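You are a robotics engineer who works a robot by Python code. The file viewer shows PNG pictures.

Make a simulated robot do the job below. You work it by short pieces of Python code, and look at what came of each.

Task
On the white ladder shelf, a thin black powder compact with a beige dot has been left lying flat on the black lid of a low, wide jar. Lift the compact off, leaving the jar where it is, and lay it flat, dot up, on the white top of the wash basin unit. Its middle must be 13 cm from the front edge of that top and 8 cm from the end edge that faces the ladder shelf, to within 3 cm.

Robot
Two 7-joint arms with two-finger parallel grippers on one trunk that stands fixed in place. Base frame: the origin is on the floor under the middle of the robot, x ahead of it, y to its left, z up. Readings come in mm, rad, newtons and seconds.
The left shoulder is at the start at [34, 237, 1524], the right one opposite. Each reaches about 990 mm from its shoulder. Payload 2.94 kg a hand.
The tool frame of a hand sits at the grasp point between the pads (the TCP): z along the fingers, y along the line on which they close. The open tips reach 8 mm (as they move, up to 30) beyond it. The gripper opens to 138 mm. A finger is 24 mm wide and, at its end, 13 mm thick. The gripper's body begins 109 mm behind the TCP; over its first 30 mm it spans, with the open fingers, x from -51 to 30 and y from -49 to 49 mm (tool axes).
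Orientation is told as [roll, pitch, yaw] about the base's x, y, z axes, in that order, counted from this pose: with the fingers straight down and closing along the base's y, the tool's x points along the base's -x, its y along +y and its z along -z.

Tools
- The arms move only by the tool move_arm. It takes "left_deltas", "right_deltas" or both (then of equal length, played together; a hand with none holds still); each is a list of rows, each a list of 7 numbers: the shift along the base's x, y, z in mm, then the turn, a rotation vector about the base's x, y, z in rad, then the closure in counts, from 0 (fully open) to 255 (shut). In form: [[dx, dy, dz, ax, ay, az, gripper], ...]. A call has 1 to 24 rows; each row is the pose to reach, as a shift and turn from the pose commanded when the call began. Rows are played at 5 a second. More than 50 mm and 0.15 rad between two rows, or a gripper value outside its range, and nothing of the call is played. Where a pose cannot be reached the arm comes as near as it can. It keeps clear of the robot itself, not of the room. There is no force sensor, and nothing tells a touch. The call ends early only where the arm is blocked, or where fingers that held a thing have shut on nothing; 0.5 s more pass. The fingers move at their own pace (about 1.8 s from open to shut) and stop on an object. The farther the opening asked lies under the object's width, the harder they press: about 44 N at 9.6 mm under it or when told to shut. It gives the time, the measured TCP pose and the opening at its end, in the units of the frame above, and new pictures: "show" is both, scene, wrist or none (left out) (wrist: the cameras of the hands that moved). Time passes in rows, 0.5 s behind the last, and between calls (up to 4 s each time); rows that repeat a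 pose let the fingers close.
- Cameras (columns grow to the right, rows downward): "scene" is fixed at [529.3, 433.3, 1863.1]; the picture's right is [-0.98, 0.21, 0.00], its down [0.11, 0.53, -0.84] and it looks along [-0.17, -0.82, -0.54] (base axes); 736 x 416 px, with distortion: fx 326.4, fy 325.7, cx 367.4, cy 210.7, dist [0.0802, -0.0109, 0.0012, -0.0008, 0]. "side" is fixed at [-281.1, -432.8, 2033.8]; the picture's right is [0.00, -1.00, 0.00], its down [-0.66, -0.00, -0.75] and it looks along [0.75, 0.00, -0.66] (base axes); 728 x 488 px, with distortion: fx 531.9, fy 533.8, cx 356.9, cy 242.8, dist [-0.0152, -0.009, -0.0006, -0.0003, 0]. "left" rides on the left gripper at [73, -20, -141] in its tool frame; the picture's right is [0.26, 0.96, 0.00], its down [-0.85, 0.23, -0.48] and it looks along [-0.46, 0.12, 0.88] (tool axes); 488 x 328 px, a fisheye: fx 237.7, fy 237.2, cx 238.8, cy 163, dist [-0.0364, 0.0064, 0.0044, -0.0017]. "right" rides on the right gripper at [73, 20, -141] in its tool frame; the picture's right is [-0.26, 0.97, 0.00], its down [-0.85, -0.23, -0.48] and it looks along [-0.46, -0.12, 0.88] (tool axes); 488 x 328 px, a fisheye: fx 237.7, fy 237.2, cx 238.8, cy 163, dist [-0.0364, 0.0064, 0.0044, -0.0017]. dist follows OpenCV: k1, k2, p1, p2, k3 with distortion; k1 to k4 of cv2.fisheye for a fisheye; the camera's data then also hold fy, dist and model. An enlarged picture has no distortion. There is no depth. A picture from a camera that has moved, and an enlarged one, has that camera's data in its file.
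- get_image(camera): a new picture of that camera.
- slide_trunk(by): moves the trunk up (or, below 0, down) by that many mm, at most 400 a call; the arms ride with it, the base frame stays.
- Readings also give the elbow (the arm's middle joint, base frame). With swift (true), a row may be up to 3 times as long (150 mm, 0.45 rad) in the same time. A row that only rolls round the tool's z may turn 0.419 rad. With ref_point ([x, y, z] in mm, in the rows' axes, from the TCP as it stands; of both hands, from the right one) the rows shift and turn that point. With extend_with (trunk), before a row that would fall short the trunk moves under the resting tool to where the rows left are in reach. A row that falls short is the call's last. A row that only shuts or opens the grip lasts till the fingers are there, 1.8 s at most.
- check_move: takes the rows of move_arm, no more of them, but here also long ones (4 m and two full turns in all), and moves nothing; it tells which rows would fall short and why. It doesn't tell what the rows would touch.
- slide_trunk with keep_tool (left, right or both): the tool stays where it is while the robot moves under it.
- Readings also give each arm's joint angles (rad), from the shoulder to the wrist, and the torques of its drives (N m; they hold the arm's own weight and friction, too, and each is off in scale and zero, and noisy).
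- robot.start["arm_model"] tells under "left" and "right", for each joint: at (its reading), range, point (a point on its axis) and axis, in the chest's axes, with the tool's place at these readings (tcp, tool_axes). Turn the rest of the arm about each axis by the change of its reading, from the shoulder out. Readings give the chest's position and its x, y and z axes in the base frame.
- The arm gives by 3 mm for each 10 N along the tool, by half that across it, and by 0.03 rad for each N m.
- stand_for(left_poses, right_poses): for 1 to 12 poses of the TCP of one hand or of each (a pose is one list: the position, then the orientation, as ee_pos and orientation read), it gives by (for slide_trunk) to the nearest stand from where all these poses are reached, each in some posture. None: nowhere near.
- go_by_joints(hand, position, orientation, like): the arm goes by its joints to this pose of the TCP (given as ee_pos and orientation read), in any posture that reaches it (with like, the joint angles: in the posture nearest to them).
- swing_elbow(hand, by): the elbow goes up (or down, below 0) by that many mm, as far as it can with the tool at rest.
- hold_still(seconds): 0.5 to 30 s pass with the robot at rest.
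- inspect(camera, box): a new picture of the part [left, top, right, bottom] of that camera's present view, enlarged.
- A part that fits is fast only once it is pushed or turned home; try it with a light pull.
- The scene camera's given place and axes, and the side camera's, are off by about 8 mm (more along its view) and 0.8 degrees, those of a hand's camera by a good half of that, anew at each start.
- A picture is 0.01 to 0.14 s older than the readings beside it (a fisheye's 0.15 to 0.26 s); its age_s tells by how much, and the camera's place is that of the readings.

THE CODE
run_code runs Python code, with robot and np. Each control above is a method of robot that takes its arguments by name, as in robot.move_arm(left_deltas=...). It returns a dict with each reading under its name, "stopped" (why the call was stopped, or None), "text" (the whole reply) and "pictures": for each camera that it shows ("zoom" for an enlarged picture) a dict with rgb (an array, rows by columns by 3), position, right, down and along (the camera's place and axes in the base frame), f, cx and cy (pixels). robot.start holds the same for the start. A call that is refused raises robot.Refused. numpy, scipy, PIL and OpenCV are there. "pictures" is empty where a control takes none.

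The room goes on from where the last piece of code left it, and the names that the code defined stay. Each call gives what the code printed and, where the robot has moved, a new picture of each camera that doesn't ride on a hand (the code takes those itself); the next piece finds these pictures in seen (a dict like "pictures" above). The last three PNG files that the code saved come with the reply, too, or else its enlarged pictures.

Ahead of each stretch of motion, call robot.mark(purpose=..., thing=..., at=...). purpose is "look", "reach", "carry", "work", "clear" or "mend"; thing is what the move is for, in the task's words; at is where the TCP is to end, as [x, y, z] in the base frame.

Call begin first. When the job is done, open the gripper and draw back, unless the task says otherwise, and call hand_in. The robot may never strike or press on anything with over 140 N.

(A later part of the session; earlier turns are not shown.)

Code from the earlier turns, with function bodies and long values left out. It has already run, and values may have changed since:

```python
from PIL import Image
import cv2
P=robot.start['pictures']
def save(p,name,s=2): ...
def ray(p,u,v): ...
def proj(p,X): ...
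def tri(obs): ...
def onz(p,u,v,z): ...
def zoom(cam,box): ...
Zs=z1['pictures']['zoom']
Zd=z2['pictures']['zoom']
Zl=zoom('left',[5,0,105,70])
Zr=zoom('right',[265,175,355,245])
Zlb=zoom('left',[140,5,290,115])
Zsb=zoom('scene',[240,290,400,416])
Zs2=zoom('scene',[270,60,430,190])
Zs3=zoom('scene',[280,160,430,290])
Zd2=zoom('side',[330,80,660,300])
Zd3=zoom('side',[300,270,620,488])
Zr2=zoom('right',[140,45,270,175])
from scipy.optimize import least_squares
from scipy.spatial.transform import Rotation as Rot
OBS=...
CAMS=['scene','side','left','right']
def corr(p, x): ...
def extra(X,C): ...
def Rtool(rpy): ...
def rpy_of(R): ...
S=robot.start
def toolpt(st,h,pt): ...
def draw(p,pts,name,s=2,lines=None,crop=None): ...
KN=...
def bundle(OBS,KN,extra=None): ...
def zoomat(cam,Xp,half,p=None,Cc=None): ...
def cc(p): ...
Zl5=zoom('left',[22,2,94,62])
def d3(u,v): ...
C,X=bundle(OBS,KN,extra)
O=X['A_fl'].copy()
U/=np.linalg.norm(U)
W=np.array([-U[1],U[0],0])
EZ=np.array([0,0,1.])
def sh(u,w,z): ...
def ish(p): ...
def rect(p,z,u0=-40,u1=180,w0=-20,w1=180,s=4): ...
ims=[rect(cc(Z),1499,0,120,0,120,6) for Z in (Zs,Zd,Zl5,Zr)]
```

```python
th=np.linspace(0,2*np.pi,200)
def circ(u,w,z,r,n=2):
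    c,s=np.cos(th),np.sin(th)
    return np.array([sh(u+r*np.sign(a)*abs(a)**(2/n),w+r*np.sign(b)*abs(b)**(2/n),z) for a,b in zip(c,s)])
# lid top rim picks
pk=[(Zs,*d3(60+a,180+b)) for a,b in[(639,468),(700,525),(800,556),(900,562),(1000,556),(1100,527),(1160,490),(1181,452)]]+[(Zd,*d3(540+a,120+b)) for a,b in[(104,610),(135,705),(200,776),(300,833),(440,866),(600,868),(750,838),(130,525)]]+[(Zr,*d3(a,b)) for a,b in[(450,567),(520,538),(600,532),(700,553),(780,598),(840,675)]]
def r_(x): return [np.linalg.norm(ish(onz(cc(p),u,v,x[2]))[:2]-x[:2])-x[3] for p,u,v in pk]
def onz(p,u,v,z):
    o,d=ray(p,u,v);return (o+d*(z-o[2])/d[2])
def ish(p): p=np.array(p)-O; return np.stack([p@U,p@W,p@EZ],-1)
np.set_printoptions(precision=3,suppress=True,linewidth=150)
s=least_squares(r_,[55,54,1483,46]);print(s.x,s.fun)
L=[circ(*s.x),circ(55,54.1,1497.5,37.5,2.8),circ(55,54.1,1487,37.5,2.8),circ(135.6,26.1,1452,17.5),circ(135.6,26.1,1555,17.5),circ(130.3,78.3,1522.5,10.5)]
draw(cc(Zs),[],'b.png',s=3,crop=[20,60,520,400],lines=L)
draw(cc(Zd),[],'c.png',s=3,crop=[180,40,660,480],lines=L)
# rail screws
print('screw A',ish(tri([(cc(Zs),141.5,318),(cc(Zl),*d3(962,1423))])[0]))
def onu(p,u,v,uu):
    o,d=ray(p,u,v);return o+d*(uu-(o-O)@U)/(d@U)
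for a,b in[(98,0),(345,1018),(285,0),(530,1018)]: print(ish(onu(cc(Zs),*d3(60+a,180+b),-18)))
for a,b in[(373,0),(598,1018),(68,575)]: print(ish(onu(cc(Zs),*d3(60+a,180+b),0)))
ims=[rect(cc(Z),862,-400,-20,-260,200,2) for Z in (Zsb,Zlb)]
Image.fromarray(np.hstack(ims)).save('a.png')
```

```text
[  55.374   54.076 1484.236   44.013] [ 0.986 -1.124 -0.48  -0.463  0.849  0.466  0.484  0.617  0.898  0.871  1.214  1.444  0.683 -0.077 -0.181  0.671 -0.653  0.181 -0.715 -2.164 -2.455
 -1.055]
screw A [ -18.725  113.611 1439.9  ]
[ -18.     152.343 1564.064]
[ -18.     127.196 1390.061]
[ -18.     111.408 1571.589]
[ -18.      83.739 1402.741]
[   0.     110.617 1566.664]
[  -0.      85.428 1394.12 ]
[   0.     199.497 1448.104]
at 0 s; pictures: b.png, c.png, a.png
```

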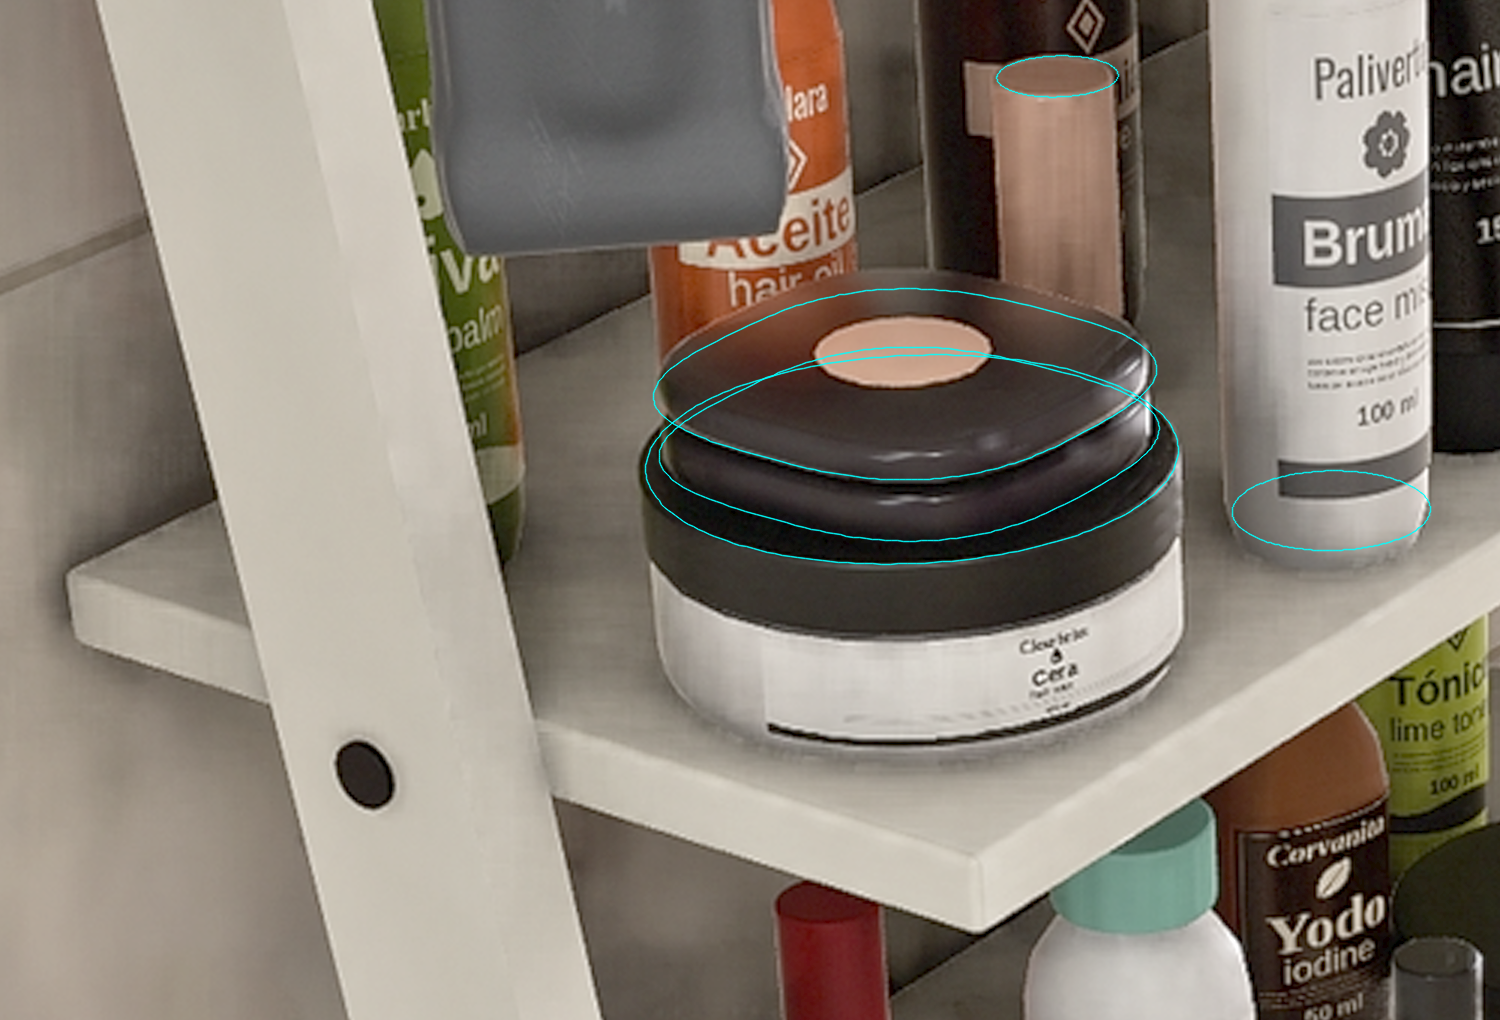

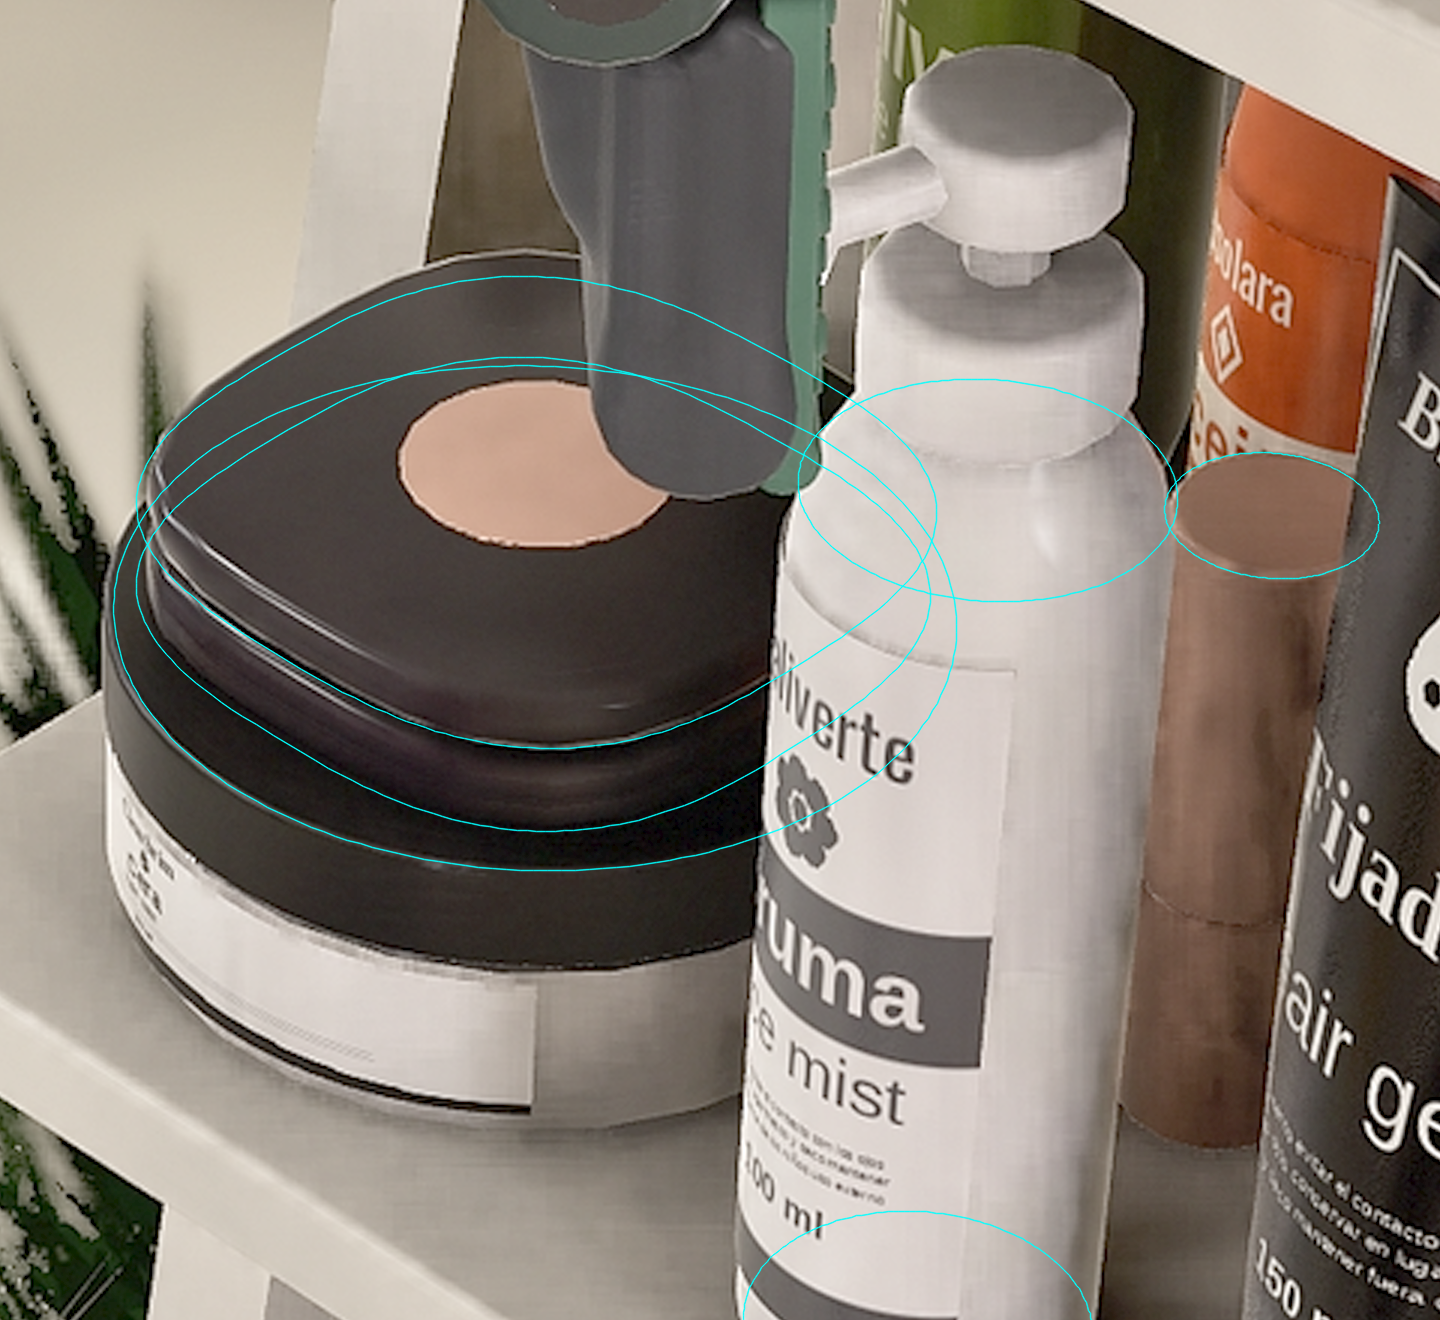

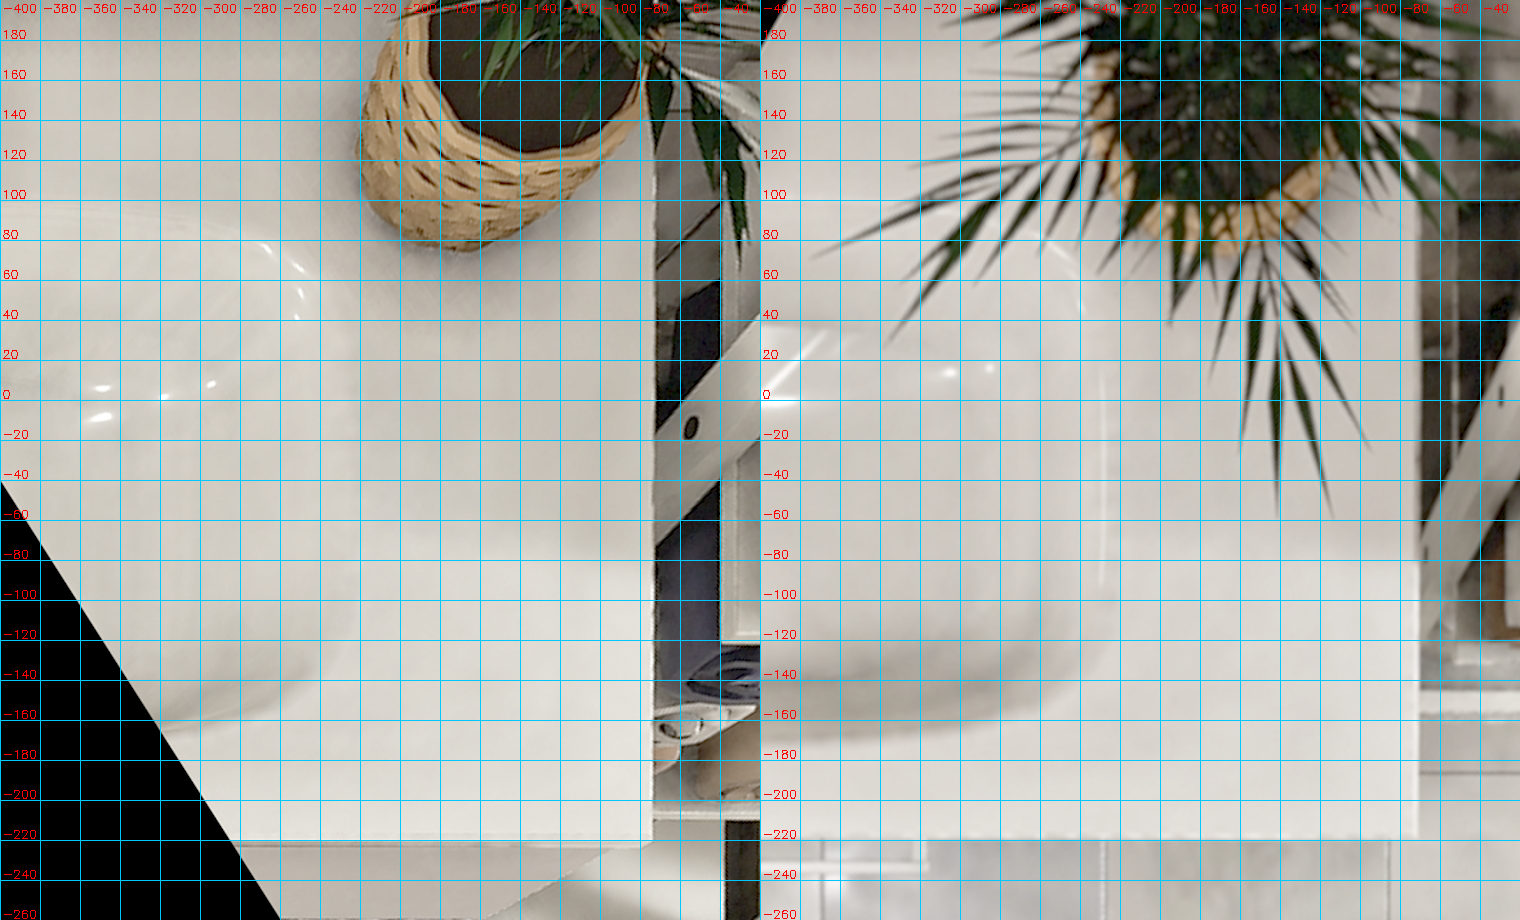

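```python
Zg=zoom('side',[365,0,615,200]);Zg['cam']='side'
Zg2=zoom('scene',[230,0,370,145]);Zg2['cam']='scene'
draw(cc(Zg),[],'a.png');draw(cc(Zg2),[],'b.png')
def Rg(theta,phi,camup):
    t,f=np.radians(theta),np.radians(phi)
    a=np.cos(f)*W+np.sin(f)*U
    z=np.cos(t)*a-np.sin(t)*EZ
    x=(np.sin(t)*a+np.cos(t)*EZ)*(1 if camup else -1)
    return np.stack([x,np.cross(z,x),z],1)
p0=np.array(S['left_ee_pos']);Rs=Rtool(S['left_orientation'])
def rows_from(p0,R0_,poses):
    return [list(map(float,np.concatenate([p-p0,Rot.from_matrix(R@R0_.T).as_rotvec()])))+[int(g)] for p,R,g in poses]
for camup,t in((False,35),(True,28)):
    R=Rg(t,10,camup)
    poses=[(sh(30,-90,1530),R,90),(sh(53,42,1510),R,90),(sh(30,-90,1530),R,90),(sh(-153,-110,1300),R,90),(sh(-153,-105,1000),R,90),(sh(-153,-102,888),R,90)]
    print(camup,t,robot.check_move(left_deltas=rows_from(p0,Rs,poses))['text'])
    print(robot.stand_for(left_poses=[list(map(float,np.concatenate([p,rpy_of(R)]))) for p,R,g in poses])['text'])
```

```text
False 35 every row is in reach
by: 0.0
True 28 left hand would fall short: row 1, 2, 3, 4, 5, 6 (row 1: joint 5, 7 at its end (1 is at the shoulder); short by 67.0 mm and 0.436 rad; another posture of the arm reaches the last pose; with extend_with the robot looks for a place from which the rows are in reach)
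by: -100.0
at 0 s; pictures: scene, side, a.png, b.png
```

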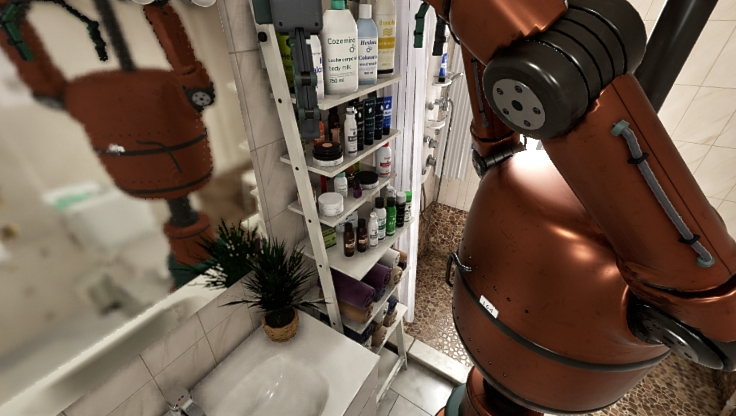

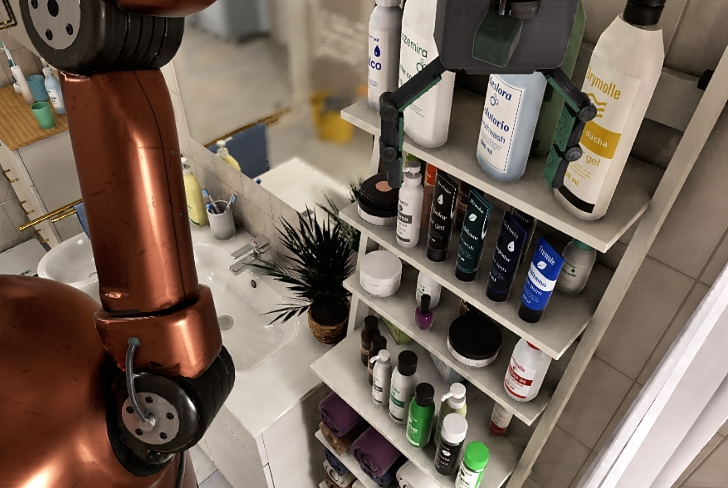

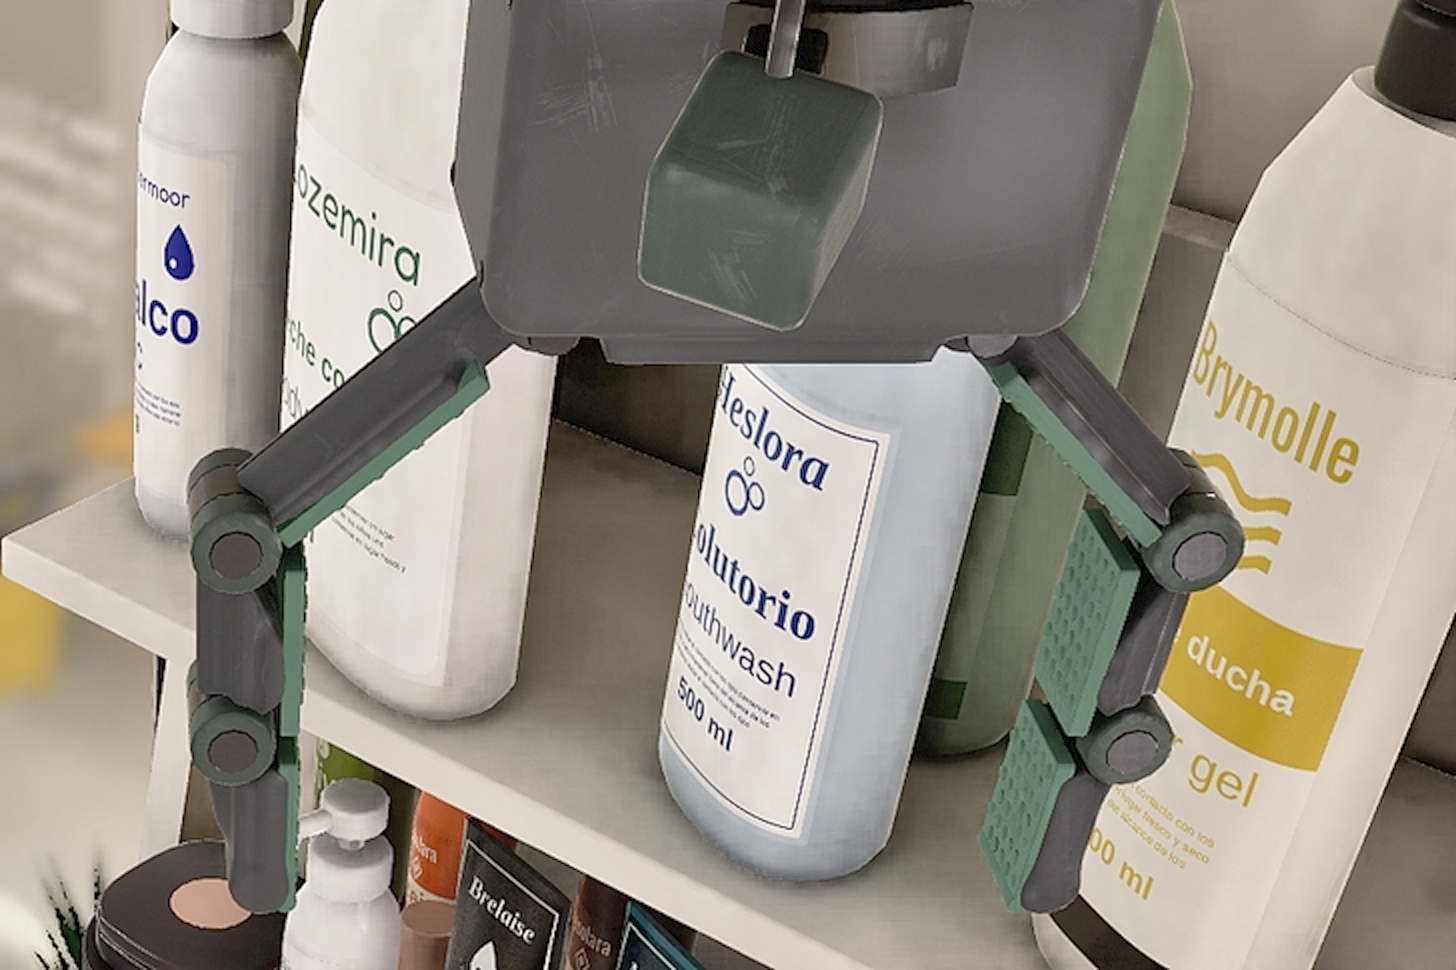

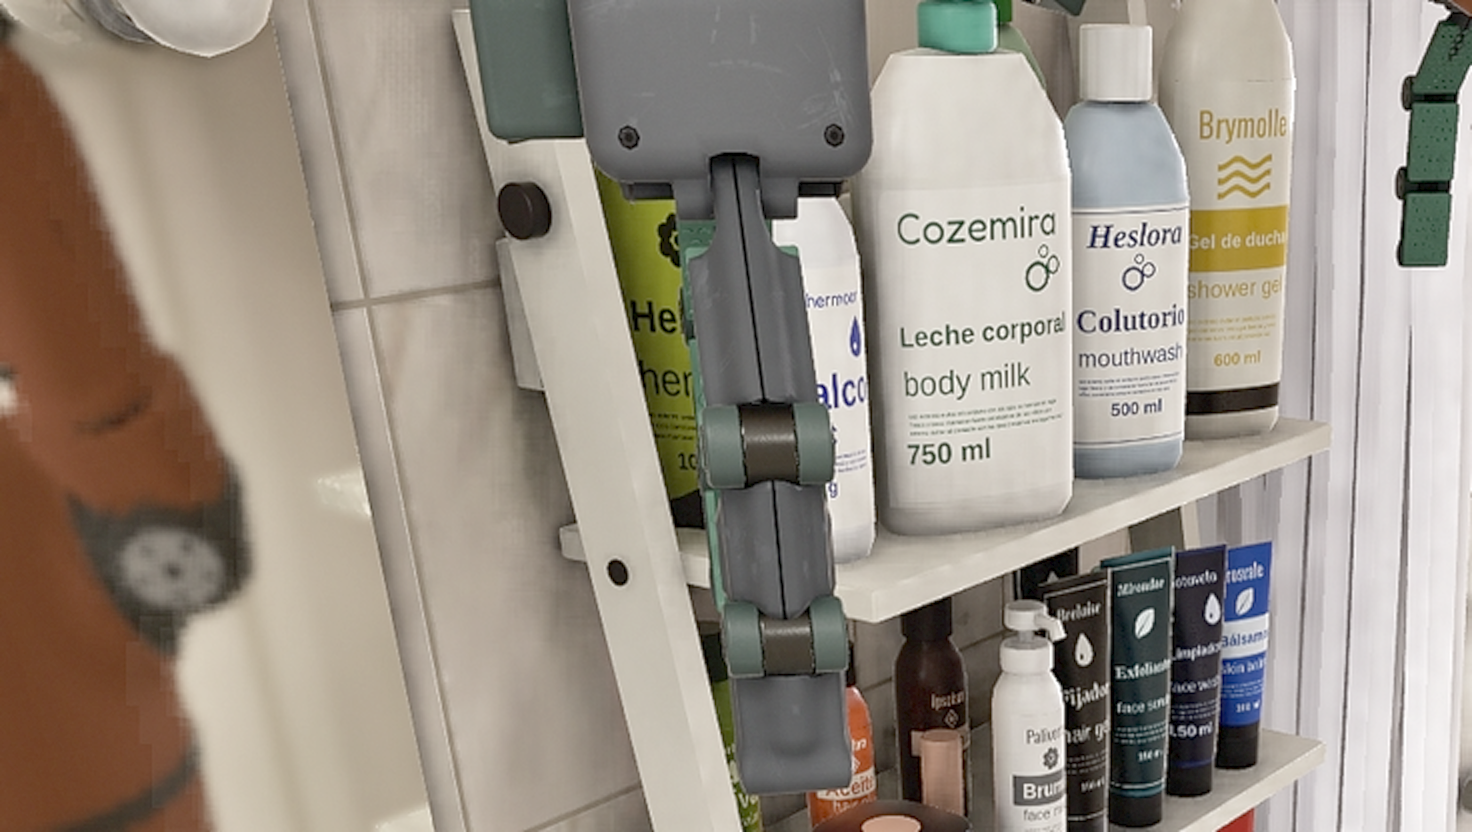

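```python
def ontool(p,st,h,u,v,xx):
    o,d=ray(p,u,v);R=Rtool(st[h+'_orientation']);o=R.T@(o-st[h+'_ee_pos']);d=R.T@d
    return o+d*(xx-o[0])/d[0]
def d2(u,v): return ((u+.5)/2-.5,(v+.5)/2-.5)
for n,(a,b),xx in[('k1',(232,750),14),('k1 out',(191,742),11),('k2',(236,554),14),('k2 out',(188,540),11),('k1r',(1130,750),14),('k2r',(1202,555),14),('tip out',(228,885),11),('tip end',(260,913),11),('pad tip',(294,908),12),('pad top',(298,765),12),('prox pad a',(280,545),12),('prox pad b',(490,388),12),('body',(490,335),30)]:
    print(n,ontool(cc(Zg),S,'right',*d2(a,b),xx))
# neighbours behind
print('green base',ish(onz(cc(Zs),*d3(60+518,180+550),1448)),'orange base',ish(onz(cc(Zl),*d3(615,1155),1452)),ish(onz(cc(Zl),*d3(780,1340),1450)))
# FK / IK
AM=S['arm_model']['left']
def fk(q,st=S):
    Rm=np.eye(3);t=np.zeros(3);pts=[]
    for a,p,ax,qi in zip(AM['at'],AM['point'],AM['axis'],q):
        p=np.array(p);pts.append(Rm@p+t)
        Ri=Rot.from_rotvec(np.array(ax)/np.linalg.norm(ax)*(qi-a)).as_matrix()
        t=t+Rm@(p-Ri@p);Rm=Rm@Ri
    Cx=np.array(st['chest axes']).T;cp=np.array(st['chest position'])
    return Cx@(Rm@AM['tcp']+t)+cp,Cx@Rm@np.array(AM['tool_axes']).T,np.array(pts)@Cx.T+cp
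print(fk(S['left_joint angles']))
```

```text
k1 [ 14.     82.99  -29.587]
k1 out [ 11.     90.46  -29.429]
k2 [ 14.     83.741 -69.387]
k2 out [ 11.     92.041 -70.491]
k1r [ 14.    -82.359 -29.48 ]
k2r [ 14.    -84.237 -69.03 ]
tip out [11.    82.464  2.8  ]
tip end [11.    75.978  9.455]
pad tip [12.    69.495  7.542]
pad top [ 12.     70.46  -25.061]
prox pad a [ 12.     76.005 -70.044]
prox pad b [ 12.     42.348 -98.805]
body [  30.      46.185 -115.816]
green base [  50.829  141.154 1448.   ] orange base [  91.18   133.247 1452.   ] [  30.123  140.442 1450.   ]
(array([ 498.12 ,  -77.697, 1715.967]), array([[-1.   , -0.001,  0.004],
       [-0.001,  1.   , -0.002],
       [-0.004, -0.002, -1.   ]]), array([[  21.296,  174.2  , 1486.866],
       [  34.46 ,  236.51 , 1524.458],
       [ 101.465,  213.684, 1611.593],
       [ 259.592,  130.02 , 1805.7  ],
       [ 325.268,   65.41 , 1874.637],
       [ 497.07 ,  -77.18 , 1972.987],
       [ 497.274,  -77.312, 1917.983]]))
at 0 s; pictures: none, as the robot has not moved
```

```python
def tipz(op):
    L=71;y0=32.6
    return 30-(L-np.sqrt(L*L-(op/2+15-y0)**2))
print(tipz(138),tipz(85),tipz(73))
def finger_pts(op,sgn):
    pts=[];tz=tipz(op)
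    for s_ in np.arange(0,88,1.):
        t=np.interp(s_,[0,3,15,29,45,70,88],[10,13.5,14,17.5,20,21,21])
        for x in(-12,0,12): pts.append((x,sgn*(op/2+t),tz-s_))
    for sc,yc,r in((37.5,13.7,8.3),(77,15,8.5)):
        for a in np.linspace(0,np.pi,13):
            for x in(-14,0,14): pts.append((x,sgn*(op/2+yc+r*np.sin(a)),tz-sc+r*np.cos(a)))
    return np.array(pts)
def grasp_tcp(cen,zc,R,da=7,op=73):
    a=R[:,2].copy();a[2]=0;a/=np.linalg.norm(a)
    c=np.array([cen[0],cen[1],zc])+da*a
    return c-R@np.array([12,0,tipz(op)])
cen=sh(55,54.1,0)
for phi in(0,5,10,15,20):
    R=Rg(33,phi,False);g=grasp_tcp(cen,1487,R)
    f=np.radians(phi);h=36.5*(np.cos(f)**1.556+np.sin(f)**1.556)**(1/1.556)
    op=2*h+10
    pts=ish(g+finger_pts(op,-1)@R.T)
    print(phi,round(op,1),ish(g),'bottle',(np.linalg.norm(pts[:,:2]-[135.3,26.1],axis=1)-18).min().round(1),'lip',(np.linalg.norm(pts[:,:2]-[130.3,78.3],axis=1)-10.5).min().round(1))
from scipy.interpolate import CubicSpline
from scipy.spatial.transform import Slerp
def bez(ps,t):
    ps=[np.array(p,float) for p in ps]
    while len(ps)>1: ps=[a*(1-t)+b*t for a,b in zip(ps,ps[1:])]
    return ps[0]
def ease(n,ramp=.25):
    t=np.linspace(0,1,1001);v=np.minimum(1,np.minimum(t,1-t)/ramp+.08);s=np.concatenate([[0],np.cumsum((v[1:]+v[:-1])/2)]);s/=s[-1]
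    return np.interp(np.arange(1,n+1)/n,t,s)
def curve(ps,n,ramp=.25):
    tt=np.linspace(0,1,400);Q=np.array([bez(ps,t) for t in tt]);s=np.concatenate([[0],np.cumsum(np.linalg.norm(np.diff(Q,axis=0),axis=1))])
    e=ease(n,ramp)
    return np.stack([np.interp(e*s[-1],s,Q[:,i]) for i in range(3)],1),e
RG=Rg(33,13,False);G=grasp_tcp(cen,1487,RG)
A=RG[:,2].copy();A[2]=0;A/=np.linalg.norm(A)
PRE=G-A*85+EZ*35
print(ish(p0),ish(PRE),ish(G))
Q,e=curve([p0,p0*.55+PRE*.45-A*25,PRE-A*70+EZ*35,PRE],18)
sl=Slerp([0,1],Rot.from_matrix([Rs,RG]))
poses=[(q,sl(t).as_matrix(),round(96*min(1,t*1.2))) for q,t in zip(Q,e)]
rows=rows_from(p0,Rs,poses)
print(np.round(rows,2));print(ish(Q))
print(robot.check_move(left_deltas=rows)['text'])
```

```text
7.979995916700524 25.490525640876086 27.438220315843978
0 83.0 [  55.      44.624 1512.008] bottle -1.2 lip 11.3
5 83.8 [  54.174   44.66  1512.008] bottle 0.6 lip 12.3
10 85.0 [  53.355   44.768 1512.008] bottle 1.5 lip 14.7
15 86.2 [  52.547   44.947 1512.008] bottle 2.4 lip 17.5
20 87.4 [  51.759   45.196 1512.008] bottle 4.7 lip 21.2
[-275.385 -183.703 1713.1  ] [  33.748  -37.955 1547.008] [  52.868   44.867 1512.008]
[[  -2.16   -4.09   -2.46   -0.01   -0.01   -0.01    2.  ]
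 [  -6.87  -12.93   -7.72   -0.02   -0.04   -0.04    5.  ]
 [ -14.19  -26.58  -15.67   -0.04   -0.08   -0.08   10.  ]
 [ -24.21  -45.07  -26.16   -0.07   -0.13   -0.14   17.  ]
 [ -35.96  -66.7   -38.03   -0.11   -0.2    -0.2    25.  ]
 [ -47.75  -88.51  -49.66   -0.14   -0.26   -0.27   33.  ]
 [ -59.46 -110.5   -61.06   -0.18   -0.33   -0.33   41.  ]
 [ -70.97 -132.67  -72.28   -0.22   -0.39   -0.4    49.  ]
 [ -82.14 -155.08  -83.4    -0.25   -0.45   -0.46   58.  ]
 [ -92.8  -177.75  -94.46   -0.29   -0.52   -0.53   66.  ]
 [-102.72 -200.75 -105.55   -0.32   -0.58   -0.59   74.  ]
 [-111.54 -224.13 -116.76   -0.36   -0.65   -0.66   82.  ]
 [-118.73 -247.95 -128.2    -0.39   -0.71   -0.72   90.  ]
 [-123.34 -272.15 -139.98   -0.43   -0.77   -0.79   96.  ]
 [-123.95 -293.11 -150.52   -0.46   -0.83   -0.84   96.  ]
 [-121.29 -308.31 -158.53   -0.48   -0.87   -0.88   96.  ]
 [-117.61 -317.65 -163.73   -0.49   -0.9    -0.91   96.  ]
 [-115.32 -321.72 -166.09   -0.5    -0.91   -0.92   96.  ]]
[[-270.969 -182.344 1710.639]
 [-261.381 -179.422 1705.375]
 [-246.55  -174.964 1697.425]
 [-226.39  -168.982 1686.945]
 [-202.783 -162.014 1675.066]
 [-179.01  -154.943 1663.442]
 [-155.182 -147.693 1652.044]
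 [-131.359 -140.166 1640.817]
 [-107.613 -132.239 1629.702]
 [ -84.036 -123.76  1618.636]
 [ -60.757 -114.526 1607.546]
 [ -37.978 -104.249 1596.341]
 [ -16.044  -92.503 1584.903]
 [   4.337  -78.655 1573.116]
 [  19.604  -64.278 1562.582]
 [  28.471  -51.655 1554.572]
 [  32.487  -42.451 1549.371]
 [  33.748  -37.955 1547.008]]
every row is in reach
at 0 s; pictures: scene, side
```

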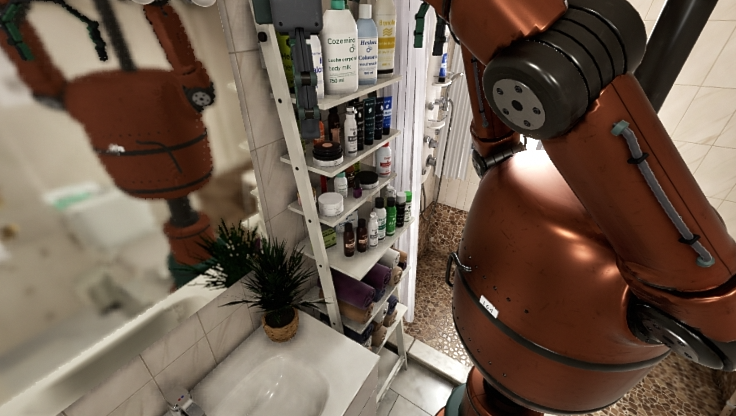

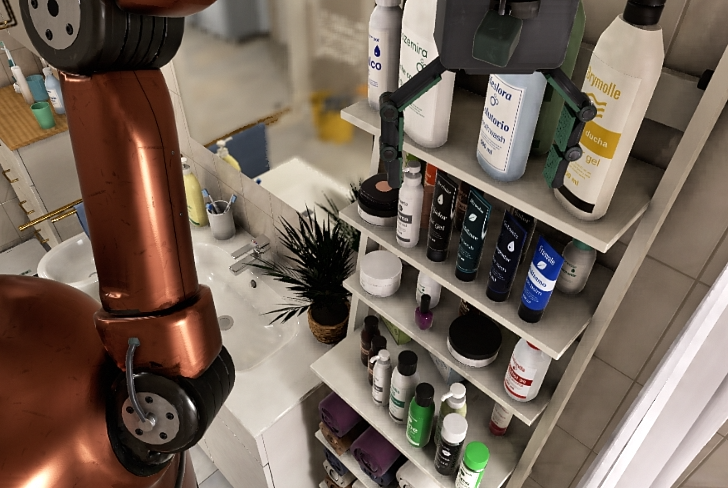

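```python
RG=Rg(30,15,False);G=grasp_tcp(cen,1487,RG)
A=RG[:,2].copy();A[2]=0;A/=np.linalg.norm(A)
PRE=G-A*75+EZ*22
Q,e=curve([p0,p0*.55+PRE*.45-A*25,PRE-A*75+EZ*30,PRE],17)
sl=Slerp([0,1],Rot.from_matrix([Rs,RG]))
poses=[(q,sl(t).as_matrix(),round(98*min(1,t*1.25))) for q,t in zip(Q,e)]
rows=rows_from(p0,Rs,poses)
ck=robot.check_move(left_deltas=rows)['text'];print(ck,ish(PRE),ish(G))
if ck.startswith('every'):
    robot.mark(purpose='reach',thing='powder compact',at=[float(v) for v in G])
    S1=robot.move_arm(left_deltas=rows,show='wrist');print(S1['text'],PRE,rpy_of(RG))
    save(S1['pictures']['left'],'a.png')
```

```text
every row is in reach [  32.803  -28.74  1533.111] [  52.215   43.705 1511.111]
clock: 4.7
left_ee_pos: [396.5, -402.6, 1532.3]
left_orientation: [-0.006, -1.046, -1.042]
left_grip_width: 84.7
left_joint angles: [2.431, 0.302, -1.712, 1.848, 0.831, -0.525, 1.873]
left_joint torques: [12.31, 9.77, 7.56, -8.61, -0.67, -0.17, 0.3]
left_elbow: [282.9, 126.5, 1780.6]
right_ee_pos: [135.2, -544.2, 1738.4]
right_orientation: [-0.002, 0.001, 0.001]
right_grip_width: 138.1
right_joint angles: [2.697, 0.44, 1.229, 1.599, 0.354, 1.852, 1.175]
right_joint torques: [7.46, -5.36, -4.4, -8.9, 1.11, 0.02, -0.02]
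right_elbow: [180.9, -215.3, 1872.2]
left joints allow a turn about the tool's z of: [6.283, -2.269]
trunk travel left (down, up): [-657.0, 77.0]
chest position: [9.6, -0.3, 1488.1]
chest axes: [[1.0, 0.0, -0.0071], [0.0, 1.0, -0.0002], [0.0071, 0.0002, 1.0]] [ 400.165 -402.667 1533.111] [ 0.    -1.047 -1.047]
at 5 s; pictures: scene, side, a.png
```

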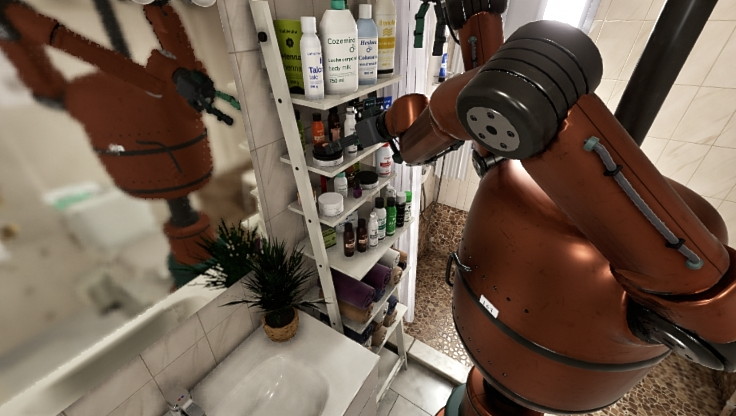

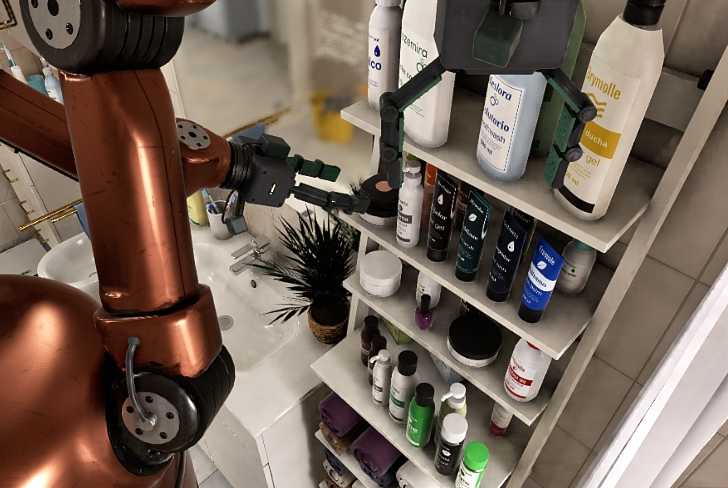

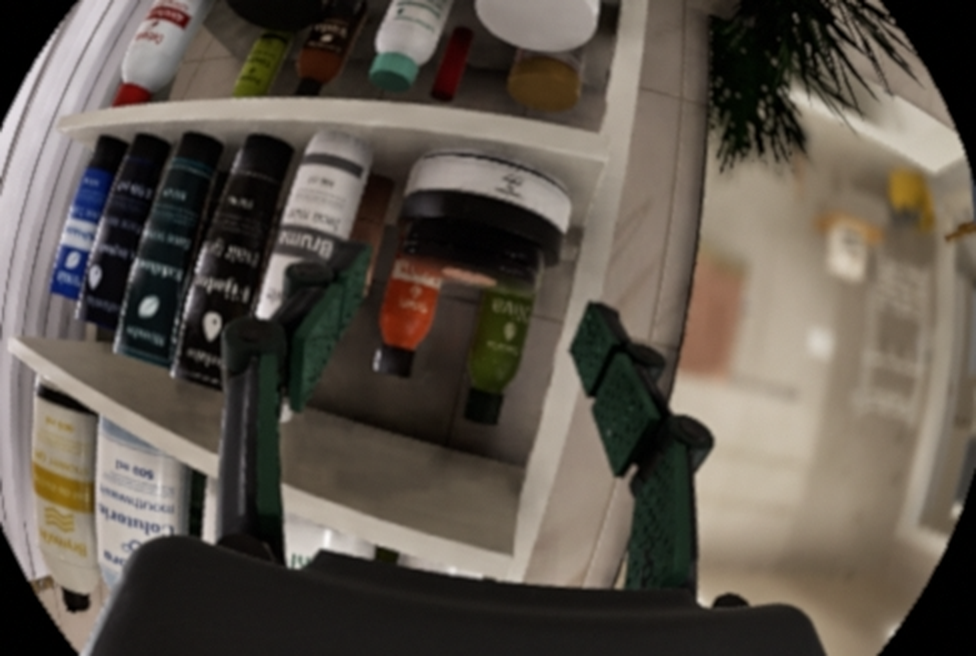

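```python
Y1=zoom('left',[160,50,320,205]);Y1['cam']='left'
Y2=zoom('scene',[300,110,400,180]);Y2['cam']='scene'
Y3=zoom('side',[300,145,430,235]);Y3['cam']='side'
g_=robot.get_image(camera='left');print(g_['text'],g_['pictures']['left']['position'],Y1['position'],S1['pictures']['left']['position'])
def tipsof(st,tz=None):
    op=st['left_grip_width'];tz=tz or tipz(op)
    return [toolpt(st,'left',(a,b*op/2,tz)) for a in(-12,12) for b in(-1,1)]
L=[circ(55.4,54.1,1484.2,44.5),circ(55,54.1,1497.2,36.5,2.8),circ(135.6,26.1,1452,18),circ(135.6,26.1,1500,18),circ(55,54.1,1502.6,15),np.array([sh(0,100,1447.9),sh(0,0,1447.9),sh(150,0,1447.9)])]
for Y,n in((Y1,'a'),(Y2,'b'),(Y3,'c')): draw(cc(Y),tipsof(S1),n+'.png',s=3 if n=='a' else 2,lines=L)
```

```text
taken [ 299.4 -276.5 1539.3] [ 299.4 -276.5 1539.3] [ 299.4 -276.5 1539.3]
at 5 s; pictures: a.png, b.png, c.png
```

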